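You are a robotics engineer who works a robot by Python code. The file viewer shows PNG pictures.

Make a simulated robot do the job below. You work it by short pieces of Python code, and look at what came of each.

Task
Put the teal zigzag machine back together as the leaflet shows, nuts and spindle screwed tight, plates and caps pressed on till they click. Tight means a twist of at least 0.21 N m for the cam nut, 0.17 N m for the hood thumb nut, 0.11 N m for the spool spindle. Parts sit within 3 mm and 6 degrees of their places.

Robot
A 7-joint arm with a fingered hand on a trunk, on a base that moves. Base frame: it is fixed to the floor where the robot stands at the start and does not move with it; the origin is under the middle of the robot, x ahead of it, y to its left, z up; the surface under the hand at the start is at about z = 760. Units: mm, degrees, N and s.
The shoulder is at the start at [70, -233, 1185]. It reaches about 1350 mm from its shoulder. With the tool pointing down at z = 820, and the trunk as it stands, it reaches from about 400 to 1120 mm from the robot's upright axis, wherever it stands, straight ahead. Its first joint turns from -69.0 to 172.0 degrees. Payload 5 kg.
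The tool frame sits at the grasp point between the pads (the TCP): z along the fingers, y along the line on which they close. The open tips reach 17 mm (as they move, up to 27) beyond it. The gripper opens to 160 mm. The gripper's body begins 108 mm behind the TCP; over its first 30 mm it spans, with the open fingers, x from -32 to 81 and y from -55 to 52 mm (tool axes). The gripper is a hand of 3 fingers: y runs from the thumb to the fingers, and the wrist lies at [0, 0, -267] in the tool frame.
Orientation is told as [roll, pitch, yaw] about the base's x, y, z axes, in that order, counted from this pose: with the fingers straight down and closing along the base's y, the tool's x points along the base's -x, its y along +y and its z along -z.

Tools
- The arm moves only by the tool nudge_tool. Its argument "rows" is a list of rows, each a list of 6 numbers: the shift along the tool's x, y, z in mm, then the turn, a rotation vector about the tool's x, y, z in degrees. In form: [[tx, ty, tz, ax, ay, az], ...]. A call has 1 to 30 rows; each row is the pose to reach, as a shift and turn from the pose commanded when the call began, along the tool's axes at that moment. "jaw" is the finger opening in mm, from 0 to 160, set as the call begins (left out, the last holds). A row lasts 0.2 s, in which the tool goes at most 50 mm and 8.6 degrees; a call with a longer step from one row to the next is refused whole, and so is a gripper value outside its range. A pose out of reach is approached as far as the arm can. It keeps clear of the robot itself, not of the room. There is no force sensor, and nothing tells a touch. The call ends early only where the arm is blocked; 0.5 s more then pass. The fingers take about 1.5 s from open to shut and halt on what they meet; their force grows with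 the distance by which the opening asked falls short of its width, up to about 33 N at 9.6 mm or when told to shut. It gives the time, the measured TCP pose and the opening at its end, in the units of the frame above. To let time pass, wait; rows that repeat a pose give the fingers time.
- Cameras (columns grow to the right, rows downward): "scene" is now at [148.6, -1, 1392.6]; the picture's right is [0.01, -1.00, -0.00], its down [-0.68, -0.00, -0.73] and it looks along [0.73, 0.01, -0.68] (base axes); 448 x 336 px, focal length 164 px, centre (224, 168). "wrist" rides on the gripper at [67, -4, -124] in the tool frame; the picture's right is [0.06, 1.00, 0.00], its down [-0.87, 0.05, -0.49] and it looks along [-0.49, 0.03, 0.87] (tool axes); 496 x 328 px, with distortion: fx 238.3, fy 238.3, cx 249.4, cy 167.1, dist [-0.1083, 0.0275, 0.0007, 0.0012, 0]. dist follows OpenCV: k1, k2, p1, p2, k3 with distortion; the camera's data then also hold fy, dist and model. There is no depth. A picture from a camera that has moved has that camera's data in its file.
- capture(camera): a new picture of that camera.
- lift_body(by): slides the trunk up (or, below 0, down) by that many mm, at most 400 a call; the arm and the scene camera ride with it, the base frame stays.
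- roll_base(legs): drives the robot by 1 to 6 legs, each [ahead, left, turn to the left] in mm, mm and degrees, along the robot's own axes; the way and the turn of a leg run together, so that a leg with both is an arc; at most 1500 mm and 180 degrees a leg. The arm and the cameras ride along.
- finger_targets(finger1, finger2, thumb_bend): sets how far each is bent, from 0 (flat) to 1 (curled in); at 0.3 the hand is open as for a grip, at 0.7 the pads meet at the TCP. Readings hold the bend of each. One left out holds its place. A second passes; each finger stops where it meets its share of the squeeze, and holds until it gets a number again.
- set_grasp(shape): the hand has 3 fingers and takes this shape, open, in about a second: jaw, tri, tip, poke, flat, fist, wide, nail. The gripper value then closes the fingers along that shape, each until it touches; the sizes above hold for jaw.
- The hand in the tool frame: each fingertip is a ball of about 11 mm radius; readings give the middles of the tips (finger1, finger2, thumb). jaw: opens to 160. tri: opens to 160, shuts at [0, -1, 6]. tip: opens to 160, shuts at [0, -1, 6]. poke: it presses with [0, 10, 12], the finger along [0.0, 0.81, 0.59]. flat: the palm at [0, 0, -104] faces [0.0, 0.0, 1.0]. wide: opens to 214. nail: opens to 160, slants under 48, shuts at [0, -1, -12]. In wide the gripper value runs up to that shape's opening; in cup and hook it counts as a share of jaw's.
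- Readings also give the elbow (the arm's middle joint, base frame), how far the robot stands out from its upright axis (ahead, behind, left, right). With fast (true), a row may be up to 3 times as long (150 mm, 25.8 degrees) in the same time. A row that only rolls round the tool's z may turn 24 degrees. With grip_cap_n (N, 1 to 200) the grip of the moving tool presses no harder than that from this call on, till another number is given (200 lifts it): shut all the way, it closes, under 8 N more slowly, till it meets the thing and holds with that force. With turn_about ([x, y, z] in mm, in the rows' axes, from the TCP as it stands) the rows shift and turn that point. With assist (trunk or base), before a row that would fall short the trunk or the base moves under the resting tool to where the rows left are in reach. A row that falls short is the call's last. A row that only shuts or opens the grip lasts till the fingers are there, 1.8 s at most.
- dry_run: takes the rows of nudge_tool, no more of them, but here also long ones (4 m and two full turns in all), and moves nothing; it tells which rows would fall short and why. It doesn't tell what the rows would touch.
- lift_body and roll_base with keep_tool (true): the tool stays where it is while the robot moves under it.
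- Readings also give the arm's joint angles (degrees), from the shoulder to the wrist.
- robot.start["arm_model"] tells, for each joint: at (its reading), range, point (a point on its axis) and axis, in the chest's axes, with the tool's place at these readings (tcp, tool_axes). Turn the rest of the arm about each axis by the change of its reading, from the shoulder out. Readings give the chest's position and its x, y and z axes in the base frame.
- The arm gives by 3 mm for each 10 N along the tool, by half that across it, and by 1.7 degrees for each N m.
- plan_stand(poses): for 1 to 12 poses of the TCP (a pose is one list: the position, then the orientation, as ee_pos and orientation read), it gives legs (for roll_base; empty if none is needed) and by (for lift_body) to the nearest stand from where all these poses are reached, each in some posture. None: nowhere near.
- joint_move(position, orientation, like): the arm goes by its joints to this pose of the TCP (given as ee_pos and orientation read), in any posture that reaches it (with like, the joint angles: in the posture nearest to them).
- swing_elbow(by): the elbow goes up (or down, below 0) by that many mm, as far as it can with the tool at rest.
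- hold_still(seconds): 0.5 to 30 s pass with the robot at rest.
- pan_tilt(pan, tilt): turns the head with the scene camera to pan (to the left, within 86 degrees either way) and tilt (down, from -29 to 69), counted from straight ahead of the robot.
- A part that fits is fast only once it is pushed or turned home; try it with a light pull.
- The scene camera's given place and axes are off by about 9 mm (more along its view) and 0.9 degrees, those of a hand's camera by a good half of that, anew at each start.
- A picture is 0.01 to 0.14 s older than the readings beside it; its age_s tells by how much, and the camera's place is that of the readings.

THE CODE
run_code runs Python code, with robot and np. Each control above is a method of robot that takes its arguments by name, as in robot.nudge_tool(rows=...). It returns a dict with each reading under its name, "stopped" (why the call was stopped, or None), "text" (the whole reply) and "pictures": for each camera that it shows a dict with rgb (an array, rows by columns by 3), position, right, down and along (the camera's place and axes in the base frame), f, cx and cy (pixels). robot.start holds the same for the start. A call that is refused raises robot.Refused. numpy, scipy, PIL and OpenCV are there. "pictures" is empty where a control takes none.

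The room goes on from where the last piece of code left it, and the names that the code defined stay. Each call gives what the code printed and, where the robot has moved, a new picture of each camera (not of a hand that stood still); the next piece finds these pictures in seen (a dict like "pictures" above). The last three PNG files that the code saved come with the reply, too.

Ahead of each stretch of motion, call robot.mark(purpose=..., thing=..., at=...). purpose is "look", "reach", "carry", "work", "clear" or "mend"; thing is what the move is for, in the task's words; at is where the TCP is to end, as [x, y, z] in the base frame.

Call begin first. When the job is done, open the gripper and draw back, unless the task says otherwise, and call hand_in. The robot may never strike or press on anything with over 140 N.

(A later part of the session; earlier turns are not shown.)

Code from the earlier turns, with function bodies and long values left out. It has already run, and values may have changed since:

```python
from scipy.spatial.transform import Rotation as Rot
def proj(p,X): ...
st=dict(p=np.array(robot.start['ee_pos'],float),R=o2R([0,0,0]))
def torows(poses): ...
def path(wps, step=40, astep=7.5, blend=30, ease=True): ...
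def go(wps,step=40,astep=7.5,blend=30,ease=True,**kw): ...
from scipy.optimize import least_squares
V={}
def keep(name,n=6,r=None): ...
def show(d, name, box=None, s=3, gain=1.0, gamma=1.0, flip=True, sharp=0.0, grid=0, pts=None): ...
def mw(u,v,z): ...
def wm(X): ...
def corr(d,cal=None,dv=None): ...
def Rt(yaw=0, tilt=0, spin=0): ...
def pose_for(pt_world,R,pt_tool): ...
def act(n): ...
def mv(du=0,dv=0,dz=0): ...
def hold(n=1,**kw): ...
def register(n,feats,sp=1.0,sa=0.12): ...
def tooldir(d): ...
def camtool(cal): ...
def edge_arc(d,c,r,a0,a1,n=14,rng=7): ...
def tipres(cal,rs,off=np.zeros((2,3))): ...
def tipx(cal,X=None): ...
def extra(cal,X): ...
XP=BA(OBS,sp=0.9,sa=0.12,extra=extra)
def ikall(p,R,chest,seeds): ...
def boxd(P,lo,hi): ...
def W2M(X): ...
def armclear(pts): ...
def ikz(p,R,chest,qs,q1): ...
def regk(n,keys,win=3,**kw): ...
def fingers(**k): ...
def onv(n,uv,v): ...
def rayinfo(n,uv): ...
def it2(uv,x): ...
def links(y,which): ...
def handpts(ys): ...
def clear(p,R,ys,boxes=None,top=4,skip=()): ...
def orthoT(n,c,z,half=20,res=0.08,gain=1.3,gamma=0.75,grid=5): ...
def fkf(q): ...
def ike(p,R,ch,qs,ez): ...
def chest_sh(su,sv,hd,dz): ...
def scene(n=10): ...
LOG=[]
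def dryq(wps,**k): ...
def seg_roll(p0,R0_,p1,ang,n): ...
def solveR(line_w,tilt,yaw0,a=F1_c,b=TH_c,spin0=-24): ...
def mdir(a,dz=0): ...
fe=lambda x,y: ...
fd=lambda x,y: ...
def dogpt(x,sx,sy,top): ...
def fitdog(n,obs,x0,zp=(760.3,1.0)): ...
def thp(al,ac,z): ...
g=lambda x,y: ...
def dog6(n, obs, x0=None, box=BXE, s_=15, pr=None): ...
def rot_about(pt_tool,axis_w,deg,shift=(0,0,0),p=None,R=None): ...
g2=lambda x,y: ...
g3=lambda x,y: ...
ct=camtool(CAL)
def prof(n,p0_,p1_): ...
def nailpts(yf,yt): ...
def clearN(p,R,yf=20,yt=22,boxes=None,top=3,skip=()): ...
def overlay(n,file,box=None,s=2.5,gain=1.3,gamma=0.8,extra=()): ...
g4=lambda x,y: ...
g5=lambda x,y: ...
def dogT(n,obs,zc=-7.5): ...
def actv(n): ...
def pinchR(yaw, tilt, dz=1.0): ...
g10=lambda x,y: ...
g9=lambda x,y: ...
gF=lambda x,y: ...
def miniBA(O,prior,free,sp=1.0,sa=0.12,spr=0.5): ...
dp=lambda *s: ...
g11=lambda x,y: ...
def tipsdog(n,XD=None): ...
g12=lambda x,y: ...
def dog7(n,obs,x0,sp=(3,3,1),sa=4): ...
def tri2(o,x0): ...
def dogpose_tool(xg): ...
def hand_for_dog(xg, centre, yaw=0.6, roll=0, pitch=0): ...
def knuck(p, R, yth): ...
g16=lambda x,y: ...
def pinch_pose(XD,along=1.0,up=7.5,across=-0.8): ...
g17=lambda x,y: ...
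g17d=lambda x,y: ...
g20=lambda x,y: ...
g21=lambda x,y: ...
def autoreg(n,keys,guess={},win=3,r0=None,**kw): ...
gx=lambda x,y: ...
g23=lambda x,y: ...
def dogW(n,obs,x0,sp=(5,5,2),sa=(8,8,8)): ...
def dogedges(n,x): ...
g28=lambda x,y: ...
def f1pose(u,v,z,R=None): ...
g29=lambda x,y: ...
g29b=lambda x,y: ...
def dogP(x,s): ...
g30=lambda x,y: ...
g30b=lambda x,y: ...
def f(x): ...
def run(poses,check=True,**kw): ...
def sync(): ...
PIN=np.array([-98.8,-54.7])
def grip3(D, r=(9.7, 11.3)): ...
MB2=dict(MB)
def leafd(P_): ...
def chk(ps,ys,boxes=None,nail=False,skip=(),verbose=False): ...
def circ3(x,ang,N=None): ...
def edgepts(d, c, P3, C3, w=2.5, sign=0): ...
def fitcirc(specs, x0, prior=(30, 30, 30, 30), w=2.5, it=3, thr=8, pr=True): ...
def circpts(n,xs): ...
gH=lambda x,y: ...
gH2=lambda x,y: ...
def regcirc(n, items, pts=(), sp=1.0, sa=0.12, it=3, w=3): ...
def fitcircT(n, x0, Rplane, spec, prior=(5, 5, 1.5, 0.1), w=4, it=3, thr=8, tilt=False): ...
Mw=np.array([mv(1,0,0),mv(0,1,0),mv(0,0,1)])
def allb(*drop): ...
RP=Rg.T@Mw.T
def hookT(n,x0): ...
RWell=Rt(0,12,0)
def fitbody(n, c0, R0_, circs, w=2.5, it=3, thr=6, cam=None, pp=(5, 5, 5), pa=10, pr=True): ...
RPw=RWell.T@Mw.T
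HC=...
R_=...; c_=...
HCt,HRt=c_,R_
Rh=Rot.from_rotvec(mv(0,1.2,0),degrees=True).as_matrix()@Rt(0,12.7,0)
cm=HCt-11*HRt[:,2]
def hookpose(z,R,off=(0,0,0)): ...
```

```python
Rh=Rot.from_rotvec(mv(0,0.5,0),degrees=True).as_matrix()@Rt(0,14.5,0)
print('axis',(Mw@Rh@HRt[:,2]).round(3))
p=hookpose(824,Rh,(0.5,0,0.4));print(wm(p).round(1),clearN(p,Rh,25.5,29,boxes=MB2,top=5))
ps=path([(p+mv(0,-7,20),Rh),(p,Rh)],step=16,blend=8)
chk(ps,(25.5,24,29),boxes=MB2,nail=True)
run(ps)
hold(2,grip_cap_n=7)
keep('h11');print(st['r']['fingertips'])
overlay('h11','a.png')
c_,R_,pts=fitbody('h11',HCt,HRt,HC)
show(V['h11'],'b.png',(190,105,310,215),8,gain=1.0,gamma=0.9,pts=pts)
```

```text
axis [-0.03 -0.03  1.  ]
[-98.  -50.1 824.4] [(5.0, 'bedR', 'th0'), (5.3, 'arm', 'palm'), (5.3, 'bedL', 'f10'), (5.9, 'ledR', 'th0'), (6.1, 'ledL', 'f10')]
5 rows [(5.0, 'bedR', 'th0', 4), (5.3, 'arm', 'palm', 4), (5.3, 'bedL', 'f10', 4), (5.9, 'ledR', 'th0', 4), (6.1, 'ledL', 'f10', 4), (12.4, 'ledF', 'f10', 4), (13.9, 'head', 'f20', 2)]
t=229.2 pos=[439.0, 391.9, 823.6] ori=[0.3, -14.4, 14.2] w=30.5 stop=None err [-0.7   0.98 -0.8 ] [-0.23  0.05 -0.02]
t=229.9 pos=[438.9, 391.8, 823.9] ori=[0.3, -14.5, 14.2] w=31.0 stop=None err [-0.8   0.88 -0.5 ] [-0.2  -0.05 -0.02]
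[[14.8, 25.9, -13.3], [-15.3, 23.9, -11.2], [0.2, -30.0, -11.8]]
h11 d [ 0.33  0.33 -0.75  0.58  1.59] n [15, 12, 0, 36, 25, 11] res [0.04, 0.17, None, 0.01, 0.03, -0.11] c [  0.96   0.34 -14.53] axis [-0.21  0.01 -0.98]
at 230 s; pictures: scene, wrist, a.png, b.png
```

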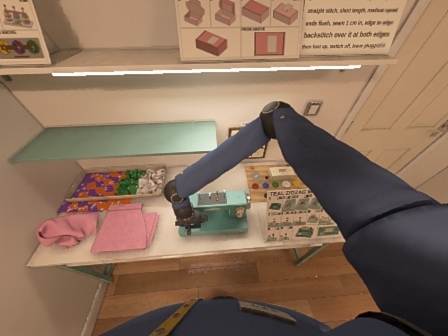

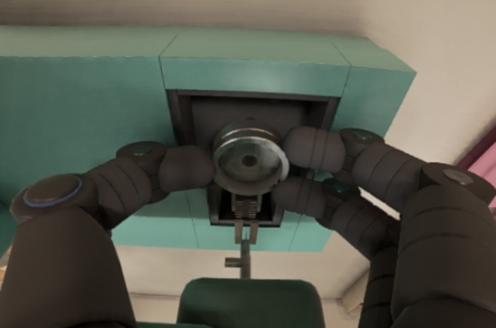

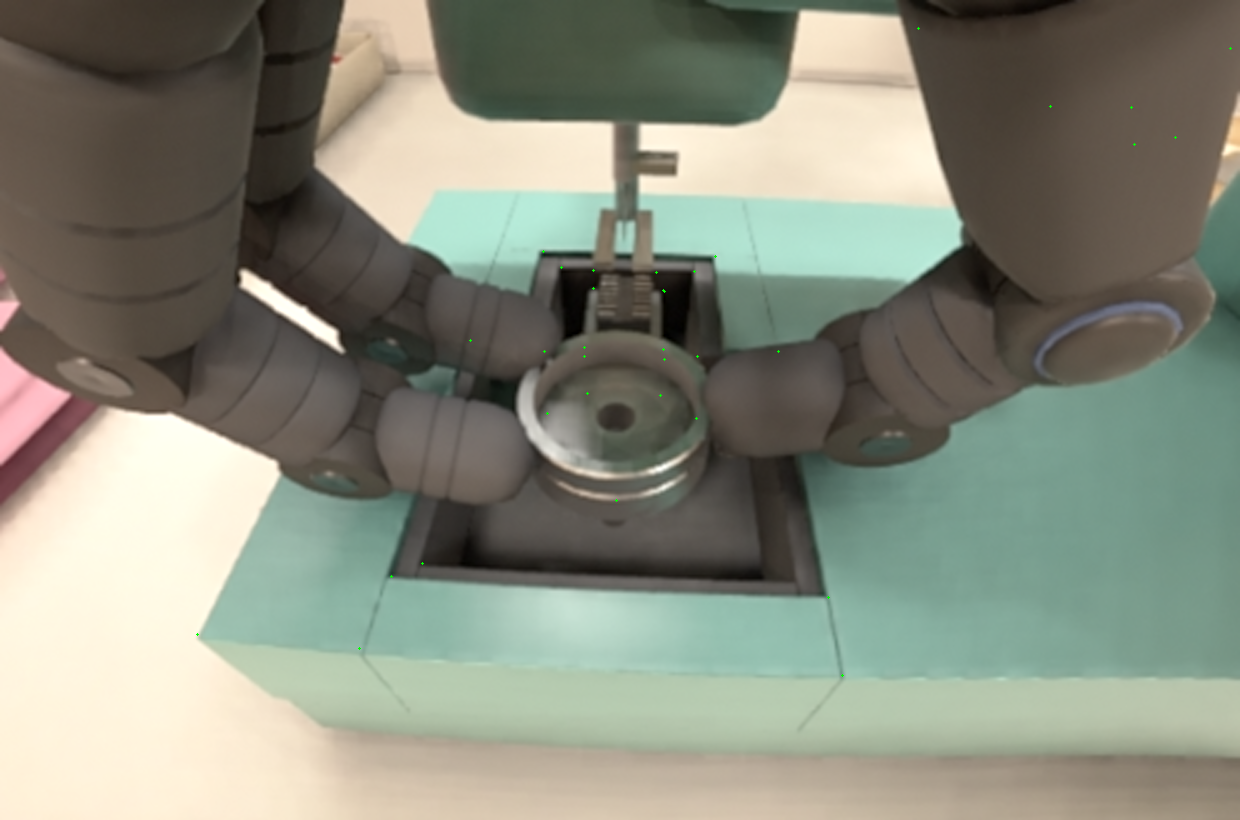

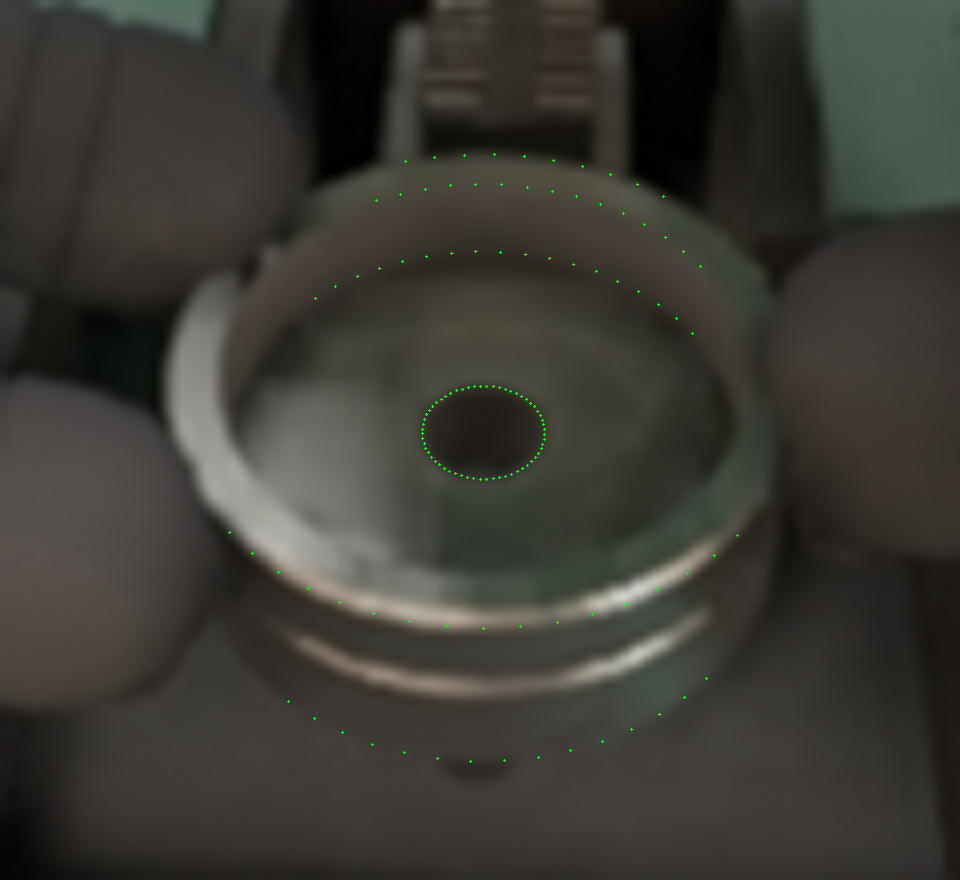

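```python
regk('h11',['wFL','wFR','nBR','seamR','seamL','bedFL'])
d=V['h11'];c=corr(d)
pa,Ra=actv('h11');print('act',wm(pa).round(2),'cmd',wm(st['p']).round(2),'meas',wm(d['meas'][0]).round(2),Rot.from_matrix(Ra@st['R'].T).as_rotvec(degrees=True).round(2))
for cc,RR in ((c_,R_),(HCt+np.array([0,-0.35,0.4]),HRt)):
    print('rim',wm(pa+Ra@cc).round(2),'bottom',wm(pa+Ra@(cc-15*RR[:,2])).round(2),'axis',(Mw@Ra@RR[:,2]).round(3))
ex=[proj(c,circ3([PIN[0],PIN[1],792,3.5],np.arange(180,361,20)))]
P_=[proj(c,XP[k])[0] for k in ['wFL','wFR','nBL','nBR','seamR','seamL','bedFL','lFLb','lBL','lBR']]
show(d,'a.png',(140,20,430,130),4.5,gain=1.6,gamma=0.8,pts=np.vstack(ex+[P_]))
show(d,'b.png',(225,105,275,135),20,gain=3,gamma=1,pts=np.vstack(ex))
show(d,'c.png',(190,180,310,250),10,gain=1.6,gamma=0.8,pts=np.vstack([P_]))
```

```text
h11 dv [ 0.64  0.05  0.23  0.02  0.07 -0.09] res [-1.4 -0.6 -0.2 -0.8 -0.1 -0.3  0.1  1.2  1.8  2.4  0.2  0. ]
act [-98.5  -50.44 824.2 ] cmd [-98.   -50.08 824.4 ] meas [-99.05 -50.65 823.9 ] [-0.25  0.09 -0.07]
rim [-98.78 -54.97 838.04] bottom [-98.76 -54.45 823.05] axis [-0.   -0.03  1.  ]
rim [-98.78 -55.21 838.38] bottom [-98.36 -54.85 823.39] axis [-0.03 -0.02  1.  ]
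at 230 s; pictures: a.png, b.png, c.png
```

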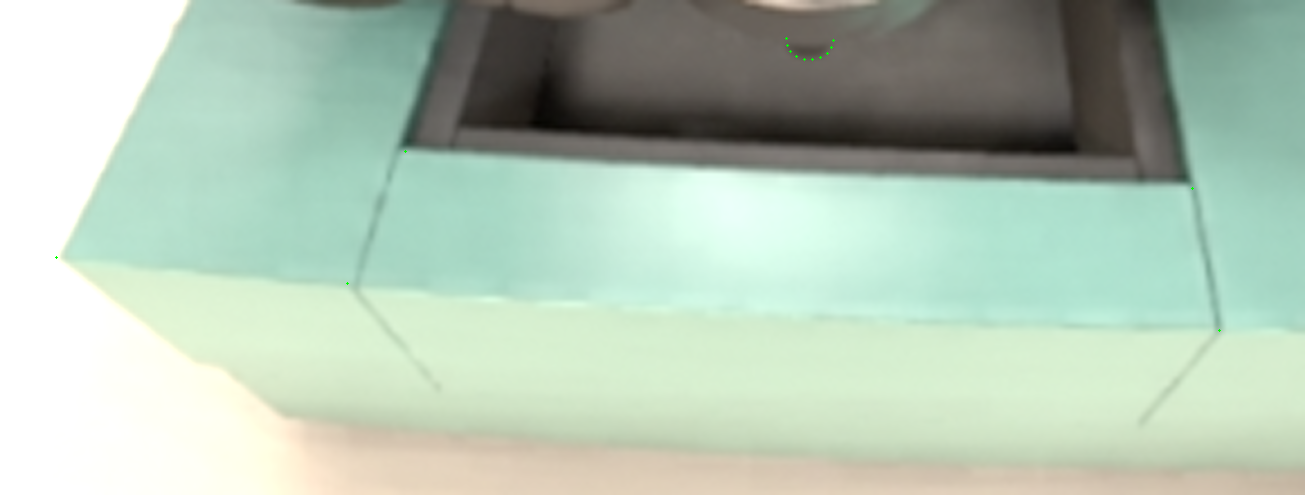

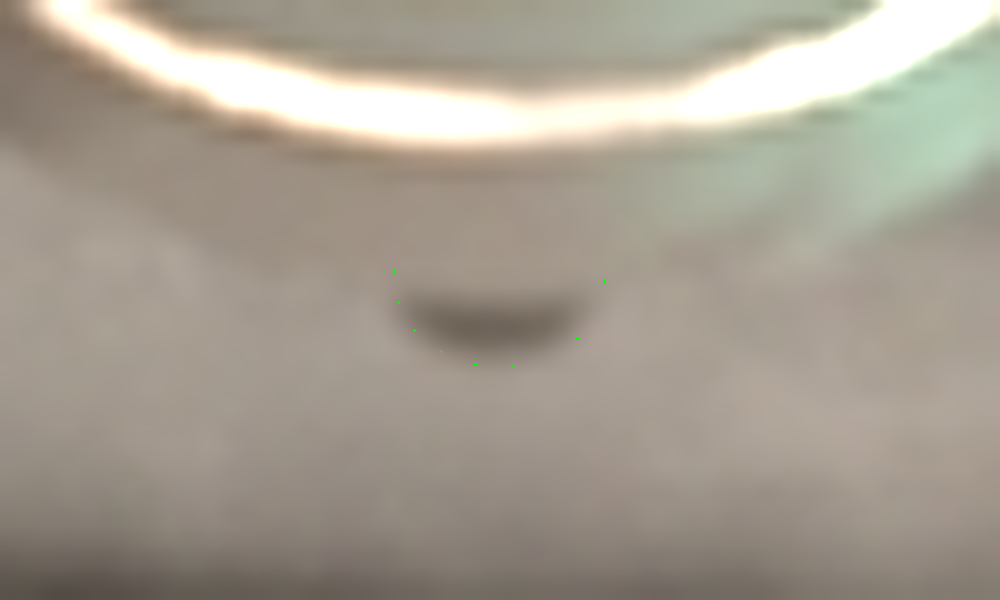

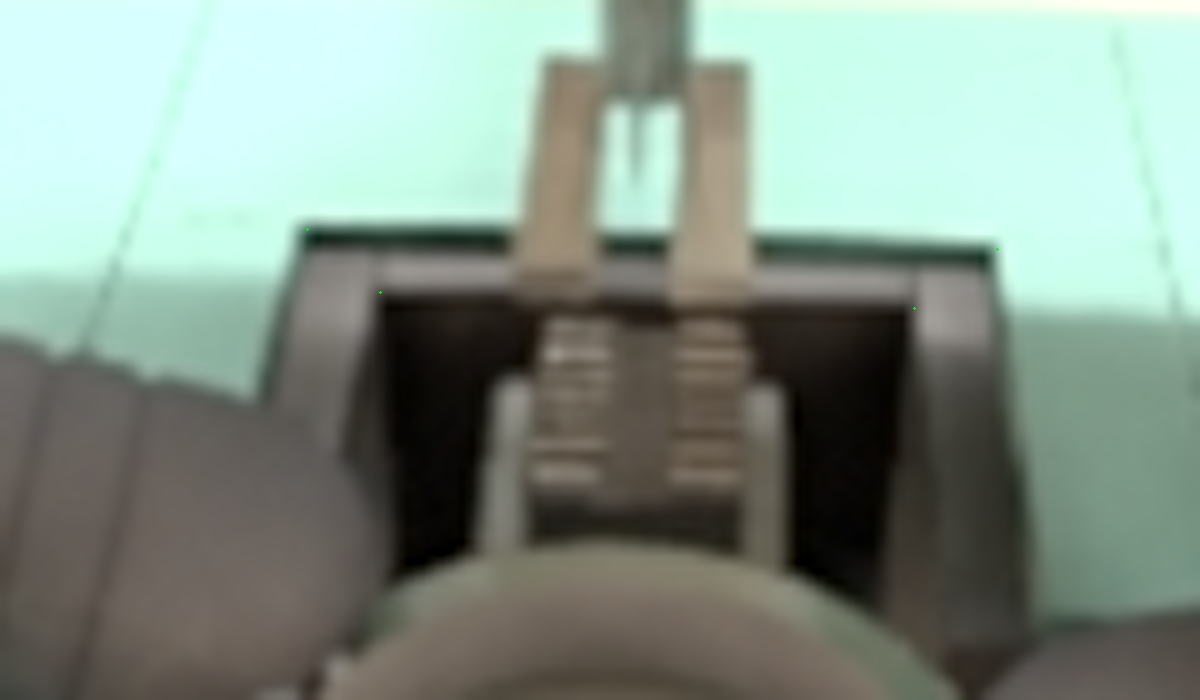

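```python
go([(st['p']+mv(0,0,-3),None)])
hold(2,jaw=42,grip_cap_n=20)
keep('h12');print(st['r']['fingertips'])
show(V['h12'],'a.png',(170,70,340,220),7,gain=1.8,gamma=0.8,pts=circpts('h12',[[PIN[0],PIN[1],807,20.7],[PIN[0],PIN[1],800.3,4.1]]))
```

```text
t=230.5 pos=[439.5, 392.5, 821.6] ori=[0.3, -14.5, 14.2] w=31.1 stop=None err [-0.2   1.58  0.2 ] [-0.2  -0.05 -0.02]
t=231.7 pos=[439.6, 392.5, 822.1] ori=[0.3, -14.5, 14.2] w=42.0 stop=None err [-0.1   1.58  0.7 ] [-0.2  -0.05 -0.02]
[[14.9, 31.4, -12.0], [-15.1, 32.9, -11.6], [0.2, -32.9, -12.7]]
at 232 s; pictures: scene, wrist, a.png
```

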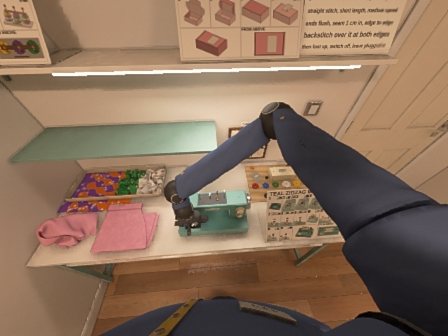

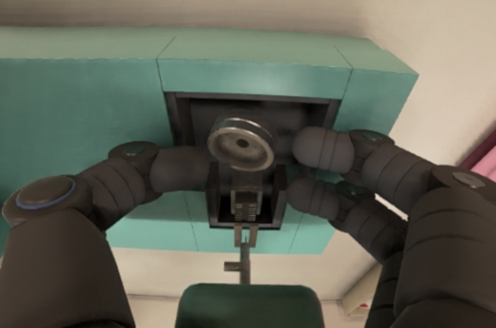

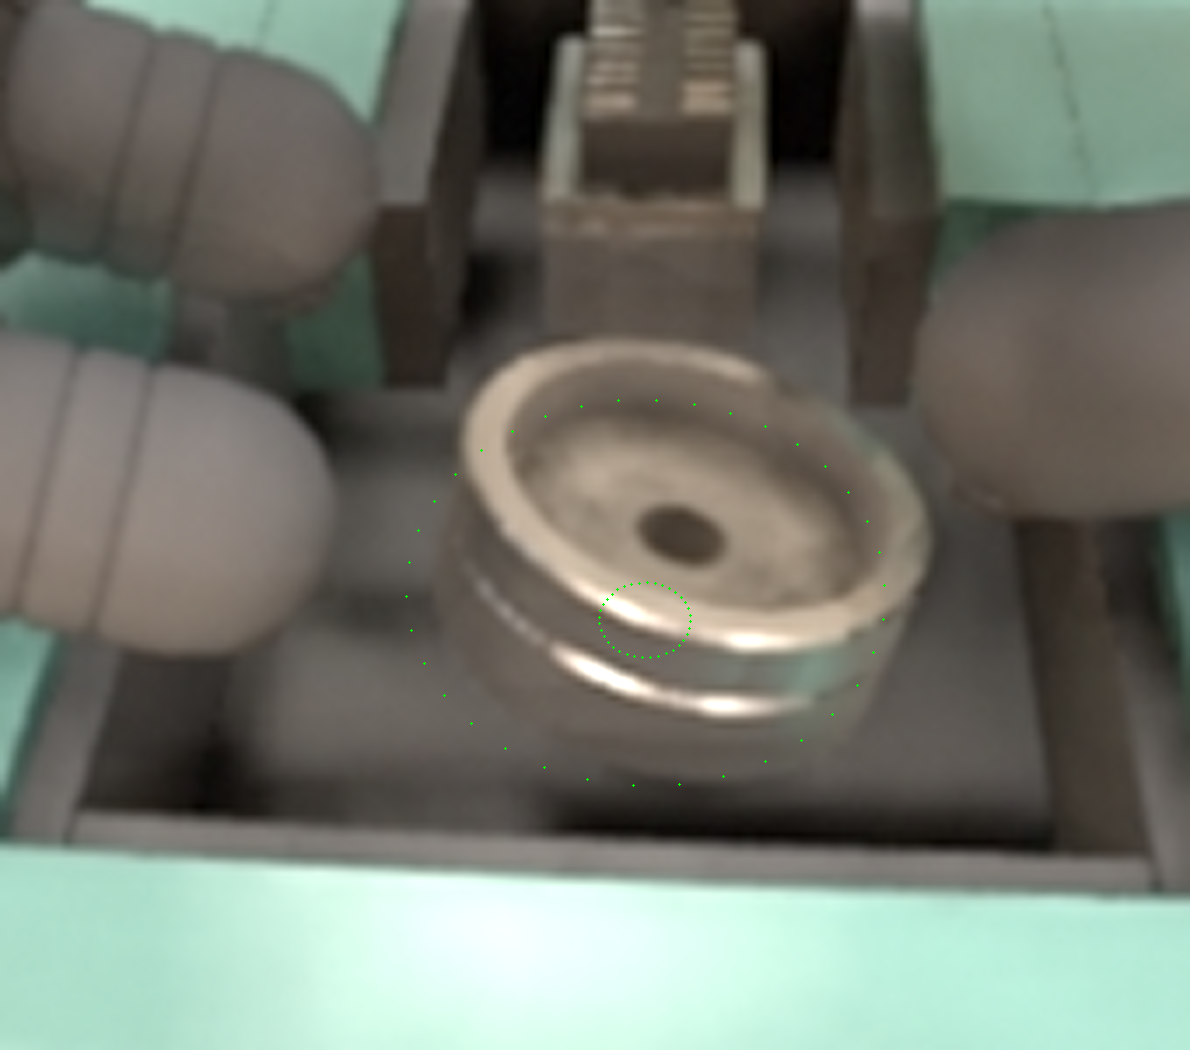

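```python
regk('h12',['wFL','wFR','nBR','seamR','bedFL'])
d=V['h12'];c=corr(d)
pa,Ra=actv('h12');print('act',wm(pa).round(2),'cmd',wm(st['p']).round(2),'meas',wm(d['meas'][0]).round(2))
# initial guess from hand-picked points
box=(170,70,340,220)
def px(x,y,s=7,box=box): return np.array([box[2]-(x+0.5)/s-0.5,box[3]-(y+0.5)/s-0.5])
outer=[px(*q) for q in [(463,440),(520,352),(620,338),(720,355),(880,445),(930,540),(880,618),(760,648),(640,622),(500,525)]]
hole=px(681,535)
def model(x,r,h,ang):
    R=Mw.T@Rot.from_rotvec([x[3],x[4],0],degrees=True).as_matrix();a=np.radians(ang)
    return mw(*x[:3])+(R@np.array([r*np.cos(a),r*np.sin(a),h+0*a])).T
def res(x):
    cc=proj(c,model(x,20.71,0,np.arange(0,360,0.5)))
    return np.r_[[np.linalg.norm(cc-o,axis=1).min() for o in outer],2*(proj(c,model(x,0,-6.7,np.zeros(1)))[0]-hole)]
s_=least_squares(res,[-94,-52,811,-10,12]);print(s_.x.round(2),s_.fun.round(1))
x=s_.x
HC2=[(20.71,0,60,200,0),(17.5,0,60,190,1),(17.5,-6.7,30,130,0),(4.15,-6.7,0,360,1),(20.71,0,200,330,-1),(17.5,0,200,330,1)]
c_,R_,pts=fitbody('h12',mw(*x[:3]),Mw.T@Rot.from_rotvec([x[3],x[4],0],degrees=True).as_matrix(),HC2,cam=c)
ax=Mw@R_[:,2];print('rim',wm(c_).round(2),'axis',ax.round(3),'tilt',np.degrees(np.arccos(ax[2])),'bottom',wm(c_-15*R_[:,2]).round(2),'lowest',wm(c_-15*R_[:,2])[2]-20.71*np.hypot(ax[0],ax[1]))
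bt=proj(c,c_-15*R_[:,2]+(R_@np.array([20.71*np.cos(np.radians(np.arange(180,360,8))),20.71*np.sin(np.radians(np.arange(180,360,8))),np.zeros(23)])).T)
show(d,'a.png',(195,95,295,185),11,gain=2.2,gamma=0.8,pts=np.vstack([pts,bt]))
```

```text
h12 dv [ 0.5  -1.09  0.73  0.02  0.03 -0.01] res [-1.1 -0.4  0.2 -0.6  0.  -0.1 -0.2  1.5  0.8  0.3]
act [-98.68 -50.38 821.46] cmd [-98.   -50.08 821.4 ] meas [-99.55 -49.79 822.1 ]
[-93.31 -49.   814.7  -13.38  13.27] [0.1 0.7 0.1 0.3 0.2 0.1 0.6 0.3 0.3 0.2 0.3 0.1]
h12 d [ 0.36  1.64 -1.19 -0.3  -0.24] n [32, 30, 18, 36, 33, 31] res [-0.19, 0.03, 0.45, 0.02, -0.43, 0.42] c [443.19 386.94 813.12] axis [ 0.28 -0.16  0.95]
rim [-93.28 -47.69 813.12] axis [0.22 0.23 0.95] tilt 18.888517170875986 bottom [-96.63 -51.2  798.93] lowest 792.2243259556792
at 232 s; pictures: a.png
```

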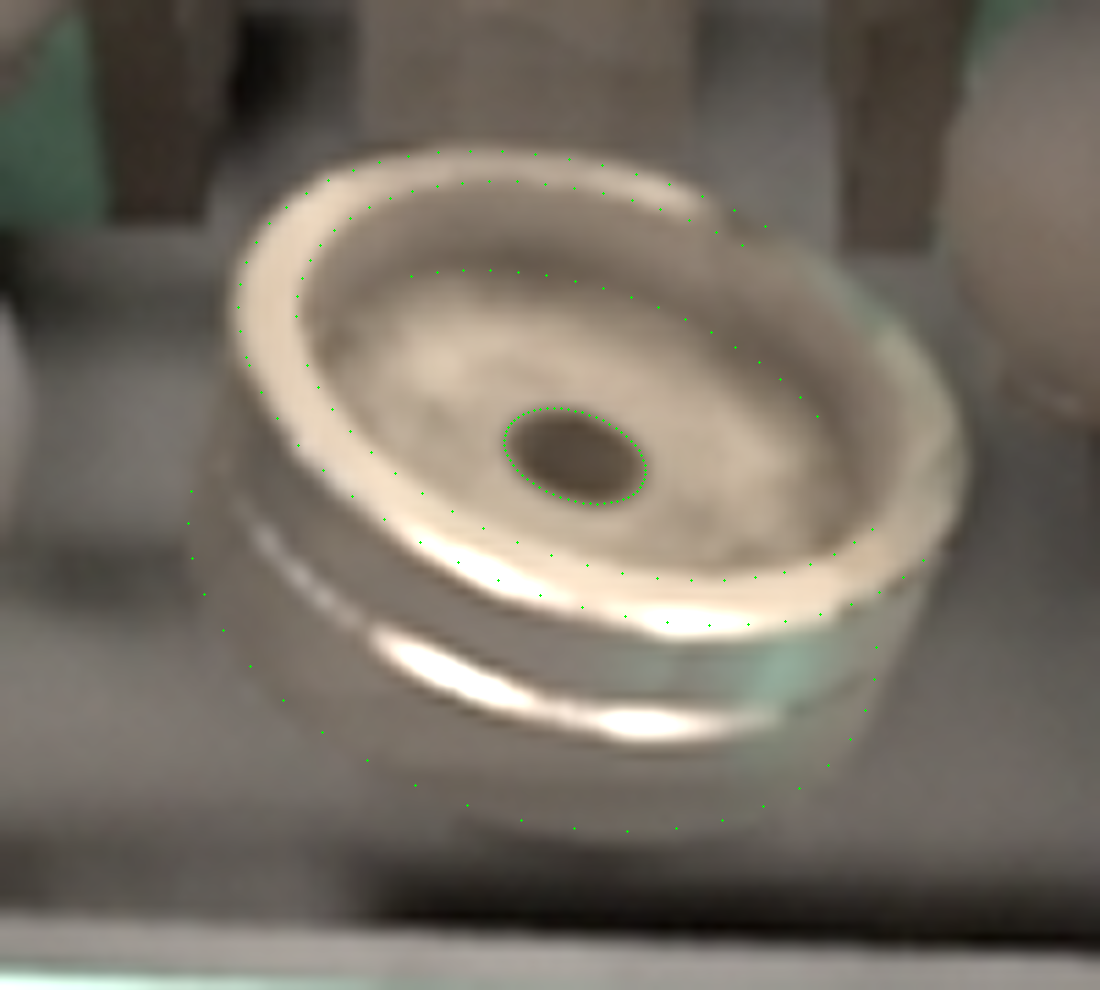

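```python
seen_=set()
for p,R,r in LOG:
    k=(r['shape'],tuple(r['bend']))
    if k not in seen_:
        seen_.add(k);print(r['time_s'],r['shape'],r['gripper_width'],r['bend'],r['fingertips'])
```

```text
65.7 nail 159.5 [0.3, 0.3, 0.3] [[14.6, 90.4, 7.1], [-14.9, 90.6, 6.4], [-0.3, -92.1, 5.2]]
70.2 fingers 98.7 [0.4, 0.57, 0.62] [[15.2, 69.7, 6.9], [-14.7, 34.9, 11.2], [0.0, -42.6, 10.9]]
71.5 fingers 79.3 [0.43, 0.62, 0.62] [[15.0, 64.9, 5.7], [-15.1, 25.9, 6.0], [0.3, -27.8, 5.0]]
75.8 fingers 67.4 [0.43, 0.66, 0.69] [[15.0, 64.9, 5.7], [-15.3, 20.4, 4.9], [0.4, -16.5, 5.1]]
83.3 fingers 90.8 [0.43, 0.56, 0.56] [[15.0, 64.9, 5.7], [-14.8, 38.7, 5.9], [0.3, -39.6, 4.5]]
85.8 fingers 39.8 [0.69, 0.56, 0.56] [[14.6, 12.1, 5.5], [-14.8, 38.7, 5.9], [0.3, -39.6, 4.5]]
91.5 fingers 51.1 [0.63, 0.35, 0.56] [[14.5, 23.9, 6.0], [-15.7, 80.8, 6.0], [0.3, -39.6, 4.5]]
98.2 fingers 39.6 [0.63, 0.61, 0.62] [[14.5, 23.9, 6.0], [-15.4, 28.8, 5.9], [-0.3, -28.1, 4.3]]
101.6 fingers 24.5 [0.63, 0.64, 0.7] [[14.5, 23.9, 6.0], [-15.4, 22.9, 6.4], [-0.5, -12.1, 4.5]]
109.3 fingers 49.2 [0.63, 0.57, 0.57] [[14.5, 23.9, 6.0], [-14.6, 37.7, 5.8], [-0.5, -37.7, 4.9]]
117.7 fingers 29.8 [0.62, 0.3, 0.68] [[14.9, 25.6, 6.2], [-14.9, 89.4, 6.1], [-0.4, -16.0, 4.3]]
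121.7 fingers 8.1 [0.78, 0.3, 0.67] [[14.9, -5.5, -7.2], [-14.9, 89.4, 6.1], [-0.4, -16.5, 4.5]]
125.0 fingers 35.9 [0.61, 0.3, 0.66] [[15.7, 27.8, 6.1], [-14.9, 89.4, 6.1], [0.2, -19.6, 5.7]]
127.3 fingers 24.5 [0.67, 0.3, 0.66] [[14.7, 16.9, 6.0], [-14.9, 89.4, 6.1], [0.2, -19.6, 5.7]]
129.5 fingers 19.6 [0.67, 0.3, 0.68] [[15.2, 16.2, 6.6], [-14.9, 89.4, 6.1], [-0.5, -15.3, 4.9]]
130.9 fingers 13.7 [0.7, 0.3, 0.69] [[14.7, 10.5, 5.5], [-14.9, 89.4, 6.1], [-0.5, -13.4, 5.7]]
136.9 nail 32.5 [0.67, 0.67, 0.53] [[14.7, 26.0, -11.2], [-15.0, 25.7, -12.4], [0.5, -27.6, -13.0]]
142.2 nail 21.1 [0.71, 0.71, 0.56] [[14.2, 18.8, -12.1], [-14.8, 19.3, -13.0], [-0.5, -22.8, -13.3]]
143.8 nail 14.8 [0.72, 0.73, 0.56] [[15.4, 16.7, -11.9], [-15.0, 15.0, -11.9], [0.1, -22.2, -13.6]]
153.8 nail 32.0 [0.67, 0.68, 0.51] [[15.4, 27.1, -12.6], [-15.1, 24.3, -11.1], [-0.3, -29.1, -12.8]]
155.0 nail 28.3 [0.68, 0.68, 0.53] [[14.9, 25.4, -12.5], [-15.3, 24.9, -11.8], [-0.7, -27.0, -13.7]]
158.3 nail 49.6 [0.61, 0.61, 0.46] [[15.3, 36.7, -9.7], [-14.9, 35.1, -10.1], [0.1, -36.8, -11.8]]
161.2 fingers 38.0 [0.63, 0.32, 0.63] [[15.0, 23.7, 5.4], [-15.0, 87.2, 6.5], [0.2, -25.7, 4.7]]
162.3 fingers 38.0 [0.63, 0.24, 0.63] [[15.0, 23.7, 5.4], [-14.6, 98.4, 2.8], [0.2, -25.7, 4.7]]
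165.3 fingers 18.5 [0.64, 0.24, 0.72] [[14.8, 22.0, 8.0], [-14.6, 98.4, 2.8], [0.0, -6.7, 3.7]]
169.3 fingers 34.0 [0.63, 0.24, 0.65] [[15.3, 25.1, 6.7], [-14.6, 98.4, 2.8], [-0.4, -21.8, 4.3]]
173.2 fingers 18.1 [0.72, 0.24, 0.65] [[14.7, 5.9, 3.0], [-14.6, 98.4, 2.8], [0.1, -24.6, 5.3]]
180.7 fingers 18.2 [0.72, 0.24, 0.64] [[14.4, 4.5, 3.4], [-14.6, 98.4, 2.8], [0.2, -23.8, 5.1]]
181.4 fingers 18.4 [0.72, 0.24, 0.66] [[15.1, 6.8, 3.9], [-14.6, 98.4, 2.8], [-0.1, -22.2, 5.5]]
184.7 fingers 22.5 [0.69, 0.24, 0.65] [[14.7, 11.9, 7.2], [-14.6, 98.4, 2.8], [-0.6, -22.3, 3.8]]
190.0 fingers 22.1 [0.69, 0.24, 0.66] [[14.6, 12.1, 5.3], [-14.6, 98.4, 2.8], [-0.1, -22.5, 6.0]]
192.8 fingers 42.1 [0.68, 0.24, 0.56] [[14.8, 14.6, 5.7], [-14.6, 98.4, 2.8], [0.0, -39.6, 5.4]]
194.3 fingers 42.6 [0.67, 0.24, 0.56] [[14.7, 15.7, 7.9], [-14.6, 98.4, 2.8], [0.0, -39.6, 5.4]]
195.1 fingers 46.5 [0.66, 0.24, 0.56] [[14.9, 19.7, 4.9], [-14.6, 98.4, 2.8], [0.0, -39.6, 5.4]]
210.1 nail 57.1 [0.61, 0.6, 0.43] [[14.3, 35.3, -8.9], [-15.2, 36.1, -8.9], [0.1, -40.8, -4.4]]
211.3 nail 49.5 [0.61, 0.61, 0.47] [[14.9, 34.6, -10.9], [-14.7, 35.0, -10.8], [0.1, -35.9, -12.5]]
212.9 nail 31.5 [0.67, 0.67, 0.52] [[14.4, 26.6, -10.4], [-15.1, 25.9, -10.8], [0.4, -28.6, -12.7]]
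214.9 nail 42.2 [0.63, 0.63, 0.5] [[15.0, 31.5, -11.4], [-15.0, 31.4, -10.9], [0.3, -33.0, -13.5]]
217.0 nail 36.4 [0.65, 0.65, 0.5] [[15.5, 29.0, -11.0], [-15.6, 29.1, -11.8], [0.0, -31.1, -14.6]]
219.2 nail 47.1 [0.63, 0.63, 0.46] [[15.6, 33.1, -12.8], [-15.3, 33.1, -12.2], [0.6, -36.0, -11.9]]
219.8 nail 47.5 [0.64, 0.63, 0.47] [[14.7, 32.8, -13.1], [-15.3, 33.1, -12.2], [0.6, -36.0, -11.9]]
220.9 nail 34.9 [0.68, 0.66, 0.5] [[14.5, 25.8, -13.1], [-15.2, 26.4, -11.6], [0.2, -32.3, -12.4]]
222.1 nail 31.1 [0.67, 0.68, 0.52] [[14.7, 26.3, -11.7], [-14.3, 23.9, -12.0], [-0.7, -28.9, -12.8]]
227.9 nail 30.5 [0.68, 0.69, 0.52] [[14.7, 26.3, -11.7], [-15.3, 23.9, -11.2], [-0.7, -28.9, -12.8]]
229.9 nail 31.0 [0.68, 0.68, 0.51] [[14.8, 25.9, -13.3], [-15.3, 23.9, -11.2], [0.2, -30.0, -11.8]]
231.7 nail 42.0 [0.64, 0.64, 0.5] [[14.9, 31.4, -12.0], [-15.1, 32.9, -11.6], [0.2, -32.9, -12.7]]
at 232 s; pictures: none, as the robot has not moved
```

```python
print(links(11,0),links(-12,2))
HKc,HKR=c_.copy(),R_.copy()
def cyl_d(Wp,c,R,r,h):
    q=(Wp-c)@R;rad=np.hypot(q[:,0],q[:,1])-r;ax=np.maximum(q[:,2],-h-q[:,2])
    return np.hypot(np.maximum(rad,0),np.maximum(ax,0))
def ring_d(Wp,c,R,r0,r1,h):
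    q=(Wp-c)@R;rr=np.hypot(q[:,0],q[:,1]);rad=np.maximum(np.maximum(rr-r1,r0-rr),0);ax=np.maximum(np.maximum(q[:,2],-h-q[:,2]),0)
    return np.hypot(rad,ax)
def clr_poke(R,ys,balls,which=0,rings=(),det=False,boxes=None):
    P_,r_,nm=handpts(ys);tip=links(ys[which],which)[0];out=[]
    for k,b in enumerate(balls):
        Wp=b+(P_-tip)@R.T;m=W2M(Wp)
        for kk,(lo,hi) in (boxes or MB2).items():
            dd=boxd(m,lo,hi)-r_
            if kk=='floor': continue
            i=dd.argmin();out.append((round(float(dd[i]),1),kk,str(nm[i]),k))
        if k<len(rings):
            dd=ring_d(Wp,*rings[k])-r_;dd[which*21:which*21+2]=99;i=dd.argmin();out.append((round(float(dd[i]),1),'ring',str(nm[i]),k))
    out.sort();return out[:5] if det else out[0][0]
B0=mw(-89.5,-43.7,814.6);B1=mw(-94.5,-49,810)
rings=[(HKc,HKR,17.5,20.7,15),(mw(*PIN,807),Mw.T,17.5,20.7,15)]
res_=[]
for ys in [(11,11,-12),(11,11,-25),(11,25,-40),(25,11,-12),(11,11,-92),(11,90,-92),(25,25,-92),(40,40,-92)]:
    for yaw in (-40,-20,0,20,40):
        for tilt in (15,22,30,38):
            for spin in (-40,-20,0,20,40):
                R=Rt(yaw,tilt,spin);res_.append((clr_poke(R,ys,[B0,B1],0,rings),ys,yaw,tilt,spin,round(np.degrees(Rot.from_matrix(R@st['R'].T).magnitude()))))
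res_.sort(reverse=True)
for r in res_[:25]: print(r)
```

```text
[[  15.     11.      5.31]
 [  15.     31.13  -12.45]
 [  15.     48.08  -49.92]
 [  15.     34.   -110.  ]] [[   0.    -12.      3.71]
 [   0.    -24.11  -19.34]
 [   0.    -48.73  -52.61]
 [   0.    -34.   -110.  ]]
(-0.8, (40, 40, -92), -20, 30, 20, 17)
(-1.0, (40, 40, -92), -40, 38, -20, 63)
(-1.0, (25, 25, -92), -20, 38, -40, 63)
(-2.2, (40, 40, -92), -40, 38, 20, 33)
(-2.5, (25, 25, -92), -40, 38, -40, 81)
(-2.7, (25, 25, -92), -20, 30, 20, 17)
(-3.1, (40, 40, -92), -20, 30, -40, 61)
(-3.1, (40, 40, -92), -40, 30, 40, 21)
(-3.4, (40, 40, -92), -20, 38, 20, 25)
(-3.6, (25, 25, -92), -40, 38, 20, 33)
(-3.7, (11, 11, -12), -20, 30, 20, 17)
(-3.7, (11, 11, -92), -20, 30, 20, 17)
(-4.1, (40, 40, -92), -40, 38, 0, 46)
(-4.3, (11, 11, -12), -40, 38, 20, 33)
(-4.3, (11, 11, -92), -40, 38, 20, 33)
(-4.6, (11, 25, -40), -40, 38, 20, 33)
(-4.6, (11, 11, -12), 0, 30, 20, 25)
(-4.7, (11, 11, -92), -20, 38, -40, 63)
(-4.8, (11, 11, -12), 0, 38, 0, 24)
(-4.9, (40, 40, -92), -40, 30, -40, 80)
(-4.9, (11, 11, -12), -20, 22, 20, 10)
(-5.0, (11, 11, -92), -20, 22, 20, 10)
(-5.1, (25, 25, -92), -20, 22, 20, 10)
(-5.2, (40, 40, -92), -20, 30, -20, 42)
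(-5.2, (25, 25, -92), -20, 38, 20, 25)
at 232 s; pictures: none, as the robot has not moved
```

```python
from scipy.optimize import minimize
def opt(ys,which,balls,rings,x0s,pen=0.02,boxes=None):
    best=[]
    for x0 in x0s:
        f=lambda x:-clr_poke(Rt(*x),ys,balls,which,rings,boxes=boxes)+pen*np.degrees(Rot.from_matrix(Rt(*x)@st['R'].T).magnitude())
        s=minimize(f,x0,method='Nelder-Mead',options=dict(maxfev=120,initial_simplex=np.array(x0)+np.vstack([np.zeros(3),8*np.eye(3)])));best.append((s.fun,s.x))
    best.sort(key=lambda q:q[0]);x=best[0][1]
    print(ys,which,x.round(0),round(np.degrees(Rot.from_matrix(Rt(*x)@st['R'].T).magnitude())),clr_poke(Rt(*x),ys,balls,which,rings,det=True,boxes=boxes)[:4]);return x
for ys in [(11,11,-12),(25,25,-92),(40,40,-92),(40,25,-92),(11,90,-92)]:
    opt(ys,0,[B0,B1],rings,[(-25,32,20),(-25,38,-30)])
T0=mw(-89.5,-43.7,816.7);T1=mw(-94.5,-49,811.8)
for ys in [(90,90,-12),(90,90,-25),(90,90,-40),(60,60,-12)]:
    opt(ys,2,[T0,T1],rings,[(40,25,-40),(60,30,-60),(20,25,0)])
```

```text
(11, 11, -12) 0 [-19.  23.  25.] 13 [(-2.9, 'bedNR', 'th0', 0), (-2.9, 'ledR', 'th0', 0), (-2.8, 'ring', 'f11', 0), (-2.0, 'arm', 'palm', 0)]
(25, 25, -92) 0 [-28.  47. -29.] 63 [(4.0, 'bedR', 'th0', 0), (4.0, 'head', 'f21', 0), (4.0, 'ring', 'f10', 0), (4.5, 'ring', 'f10', 1)]
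(40, 40, -92) 0 [-23.  42. -26.] 55 [(4.6, 'bedNR', 'f20', 0), (4.6, 'ring', 'f10', 0), (4.8, 'ledR', 'f20', 0), (4.8, 'ledR', 'f20', 1)]
(40, 25, -92) 0 [-31.  45. -10.] 51 [(1.3, 'bedR', 'th0', 0), (1.3, 'ledR', 'f20', 1), (1.3, 'ring', 'f10', 0), (3.2, 'bedR', 'f20', 1)]
(11, 90, -92) 0 [-51.  46.  -0.] 60 [(-0.9, 'bedB', 'f20', 1), (-0.9, 'bedNL', 'f20', 1), (-0.9, 'head', 'f21', 0), (-0.9, 'ring', 'f10', 0)]
(90, 90, -12) 2 [-18.  17.  17.] 6 [(3.5, 'arm', 'palm', 0), (3.5, 'ring', 'th0', 1), (4.5, 'bedL', 'f11', 0), (6.1, 'ring', 'th0', 0)]
(90, 90, -25) 2 [-47.  27.  32.] 24 [(6.5, 'ring', 'th0', 1), (6.5, 'table', 'f10', 1), (7.2, 'ring', 'th0', 0), (8.1, 'bedL', 'f20', 0)]
(90, 90, -40) 2 [-46.  26.  29.] 24 [(7.5, 'ring', 'th0', 0), (7.5, 'ring', 'th0', 1), (7.5, 'table', 'f10', 1), (12.4, 'table', 'f10', 0)]
(60, 60, -12) 2 [ 51.  26. -58.] 21 [(0.1, 'arm', 'palm', 0), (0.1, 'bedL', 'f10', 1), (0.1, 'ring', 'th0', 1), (0.4, 'head', 'f22', 0)]
at 232 s; pictures: none, as the robot has not moved
```

```python
RT=Rt(-38,24,29);ysT=(90,90,-22)
print(clr_poke(RT,ysT,[T0,T1],2,rings,det=True))
tipT=links(-22,2)[0];print(tipT)
T0=HKc-6.7*HKR[:,2]+5*mv(0.66,0.68,-0.32)+12*HKR[:,2];print(wm(T0))
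pU,_=pose_for(T0+mv(-3,-8,30),RT,tipT);print(wm(pU))
ps=path([(st['p']+mv(0,-3,12),None),(pU,RT)],step=20,blend=8)
chk(ps,(32,32,33),boxes=MB2,nail=True)
for ys in [(32,32,-33),(60,60,-26),ysT]: print(clear(pU,RT,ys,boxes=MB2))
print(robot.dry_run(rows=torows(ps))['text'][:200])
```

```text
[(5.6, 'ring', 'th0', 1), (7.1, 'ring', 'th0', 0), (10.9, 'bedL', 'f20', 0), (12.5, 'table', 'f10', 1), (14.2, 'ledNR', 'th0', 0)]
[  0.   -22.     4.47]
[-88.8  -43.04 816.54]
[-114.08  -48.31  846.28]
4 rows [(7.6, 'arm', 'palm', 0), (9.7, 'bedL', 'f10', 0), (10.3, 'bedR', 'th0', 0), (10.4, 'ledL', 'f10', 0), (11.3, 'ledR', 'th0', 0), (15.3, 'ledF', 'f10', 0), (16.4, 'head', 'f20', 3)]
[(-3.1, 'bedL', 'f10'), (0.1, 'ledL', 'f10'), (8.5, 'bedNL', 'f20'), (14.9, 'ledNL', 'f20')]
[(-9.0, 'bedL', 'f10'), (17.1, 'arm', 'th1'), (19.7, 'bedNL', 'f20'), (20.3, 'head', 'th1')]
[(14.0, 'bedL', 'f20'), (16.9, 'arm', 'th1'), (19.7, 'head', 'th1'), (28.2, 'ledR', 'th0')]
every row is in reach
fingertips at the last pose, as now bent (base frame): [[417.0, 437.0, 845.0], [445.0, 442.0, 856.0], [434.0, 377.0, 864.0]]
at 232 s; pictures: scene, wrist
```

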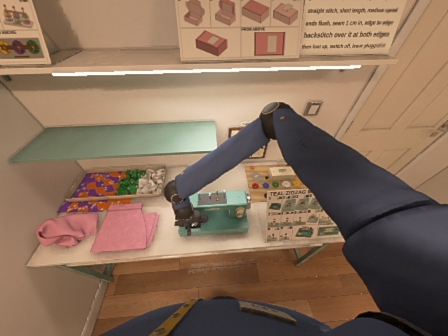

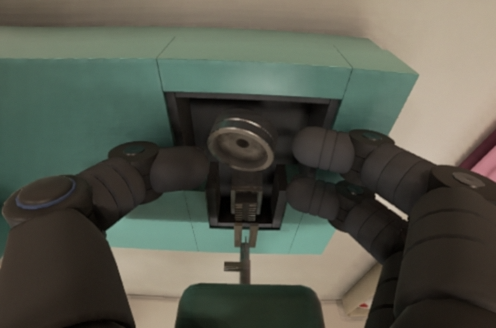

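```python
robot.mark(purpose='mend',thing='hook',at=list(pose_for(T0,RT,tipT)[0]))
pU,_=pose_for(T0+mv(-2,-10,47),RT,tipT);print(wm(pU))
ps=path([(st['p']+mv(0,-3,14),None),(pU,RT)],step=22,blend=8)
chk(ps,(32,32,33),boxes=MB2,nail=True)
for ys in [(32,32,-33),(45,45,-26),(60,60,-26),(75,75,-26),ysT]: print(clear(pU,RT,ys,boxes=MB2,top=2))
run(ps)
fingers(finger1=0.3,finger2=0.3,thumb_bend=0.65)
keep('h13');overlay('h13','a.png')
```

```text
[-113.08  -50.31  863.28]
4 rows [(3.6, 'head', 'f20', 3), (7.6, 'arm', 'palm', 0), (11.0, 'bedL', 'f10', 0), (11.6, 'bedR', 'th0', 0), (11.8, 'ledL', 'f10', 0), (12.7, 'ledR', 'th0', 0), (16.5, 'ledF', 'f10', 0)]
[(12.8, 'arm', 'th1'), (13.0, 'head', 'f20')]
[(11.1, 'bedL', 'f10'), (12.5, 'arm', 'th1')]
[(8.0, 'bedL', 'f10'), (12.5, 'arm', 'th1')]
[(8.7, 'bedL', 'f10'), (12.5, 'arm', 'th1')]
[(12.1, 'arm', 'th1'), (16.0, 'head', 'th0')]
t=233.5 pos=[434.2, 406.6, 861.9] ori=[-12.2, -21.0, 7.6] w=42.0 stop=None err [-1.56  1.12 -1.38] [ 0.   -0.16  0.05]
t=234.8 pos=[434.3, 406.4, 861.8] ori=[-12.1, -20.8, 7.7] w=37.8 stop=None [0.57, 0.57, 0.66] [[15.5, 40.2, -1.4], [-14.7, 40.1, -1.7], [0.7, -9.7, -9.2]]
at 235 s; pictures: scene, wrist, a.png
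```

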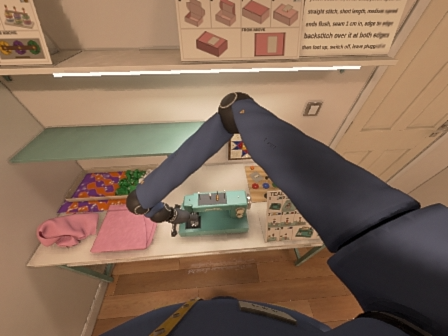

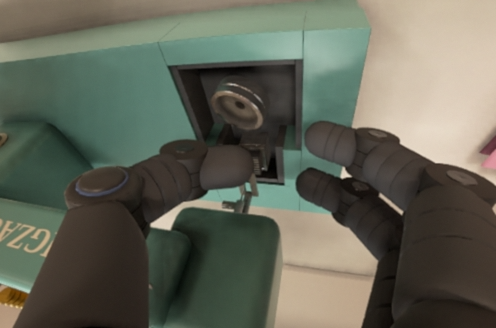

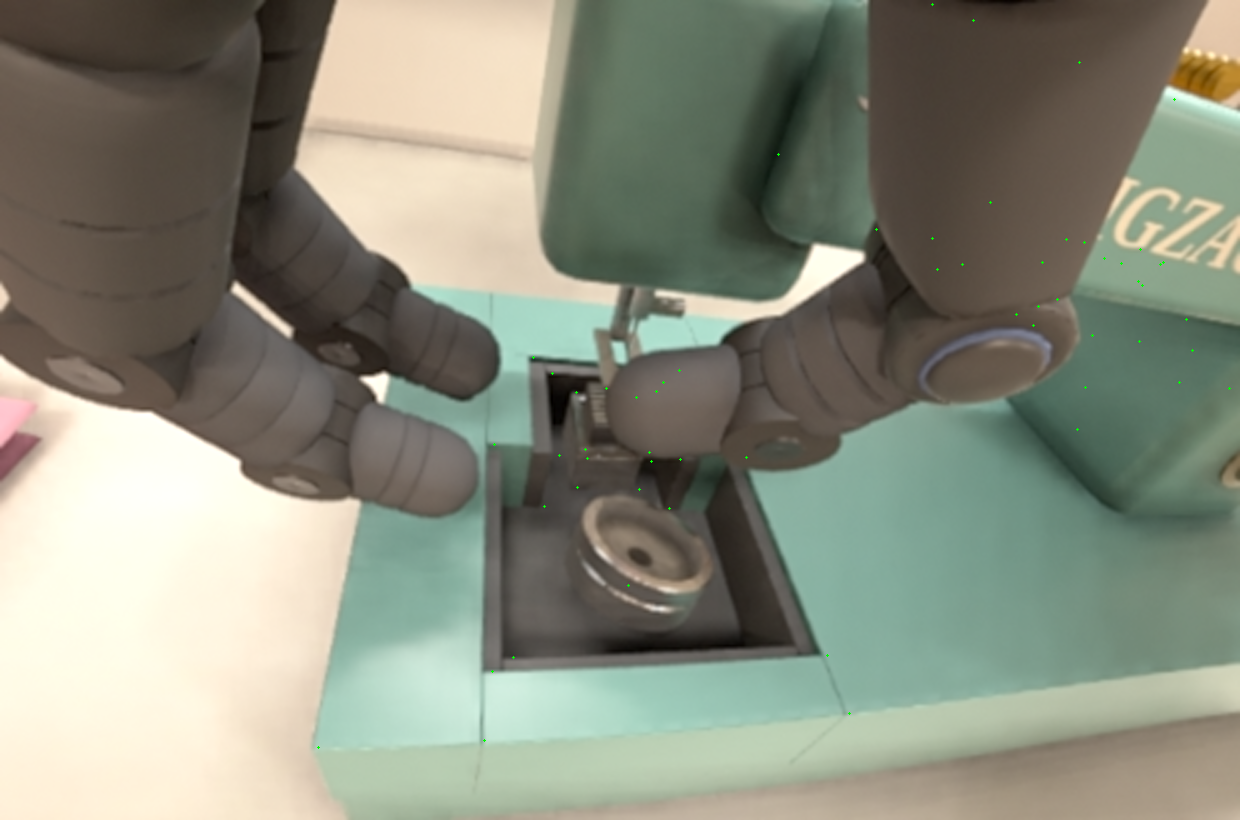

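```python
r=robot.capture(camera='wrist');print({k:v for k,v in r.items() if k in('time_s','bend','fingertips','shape','gripper_width','ee_pos')});print(st['r']['text'])
t=robot.dry_run(rows=[[0,0,0,0,0,0]])['text'];print(t)
show(r['pictures']['wrist'],'a.png',None,2)
```

```text
{}
time_s: 234.8
ee_pos: [434.3, 406.4, 861.8]
orientation: [-12.1, -20.8, 7.7]
gripper_width: 37.8
shape: fingers
bend: [0.57, 0.57, 0.66]
fingertips: [[15.5, 40.2, -1.4], [-14.7, 40.1, -1.7], [0.7, -9.7, -9.2]]
joint angles: [86.6, -17.4, -124.8, 100.8, -79.4, -20.5, 127.0]
elbow: [531.8, 199.8, 1426.8]
trunk travel left (down, up): [-868.0, 72.0]
robot x, y, heading: [-57.0, 130.4, 10.1]
stands out: [688.0, 280.0, 360.0, 320.0]
chest position: [-53.9, 131.6, 1480.3]
chest axes: [[0.9847, 0.1745, -0.0042], [-0.1745, 0.9847, 0.0001], [0.0042, 0.0006, 1.0]]
head pan, tilt: [0.0, 47.9]
every row is in reach
fingertips at the last pose, as now bent (base frame): [[419.0, 443.0, 851.0], [447.0, 447.0, 862.0], [432.0, 397.0, 874.0]]
at 235 s; pictures: scene, wrist, a.png
```

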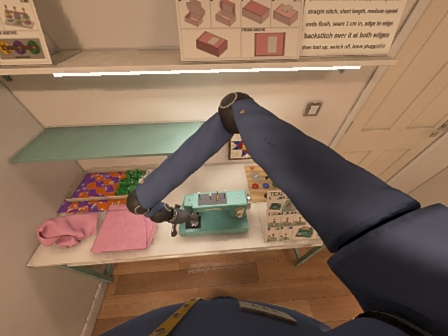

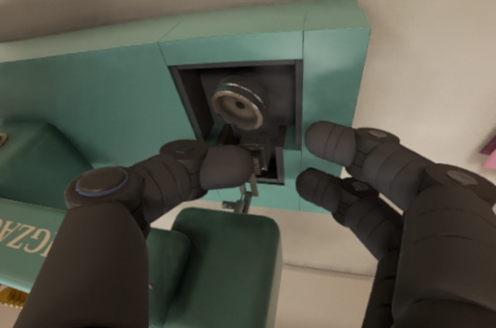

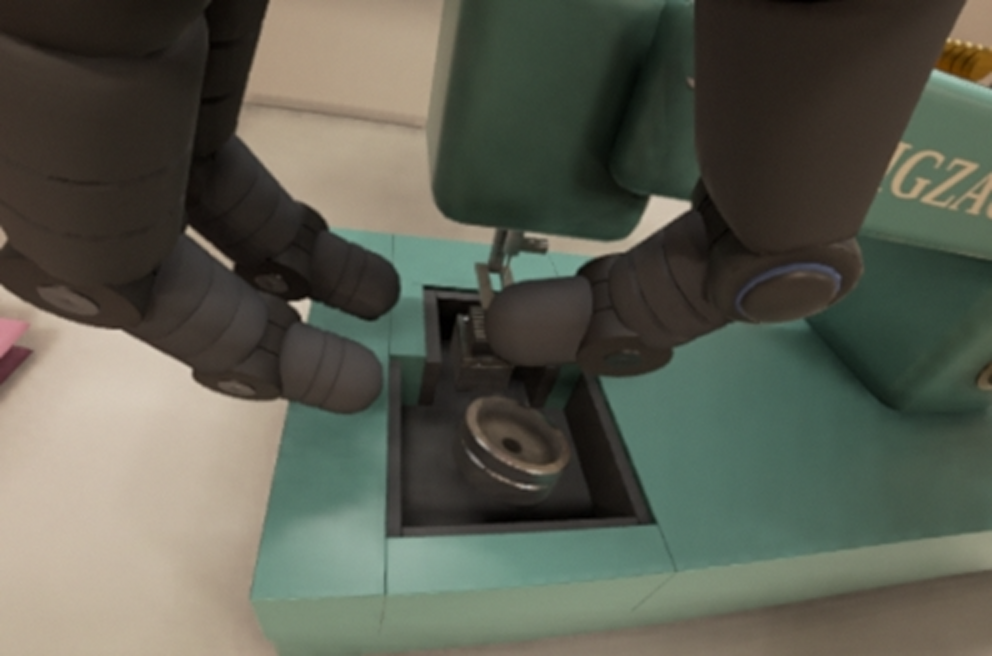

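```python
fingers(finger1=0.3,finger2=0.3,thumb_bend=0.64)
keep('h14');overlay('h14','a.png')
```

```text
t=236.1 pos=[434.3, 406.4, 861.9] ori=[-12.1, -20.8, 7.7] w=66.8 stop=None [0.47, 0.47, 0.64] [[14.4, 56.8, 5.7], [-15.7, 56.8, 6.0], [0.4, -23.0, 6.2]]
at 236 s; pictures: scene, wrist, a.png
```

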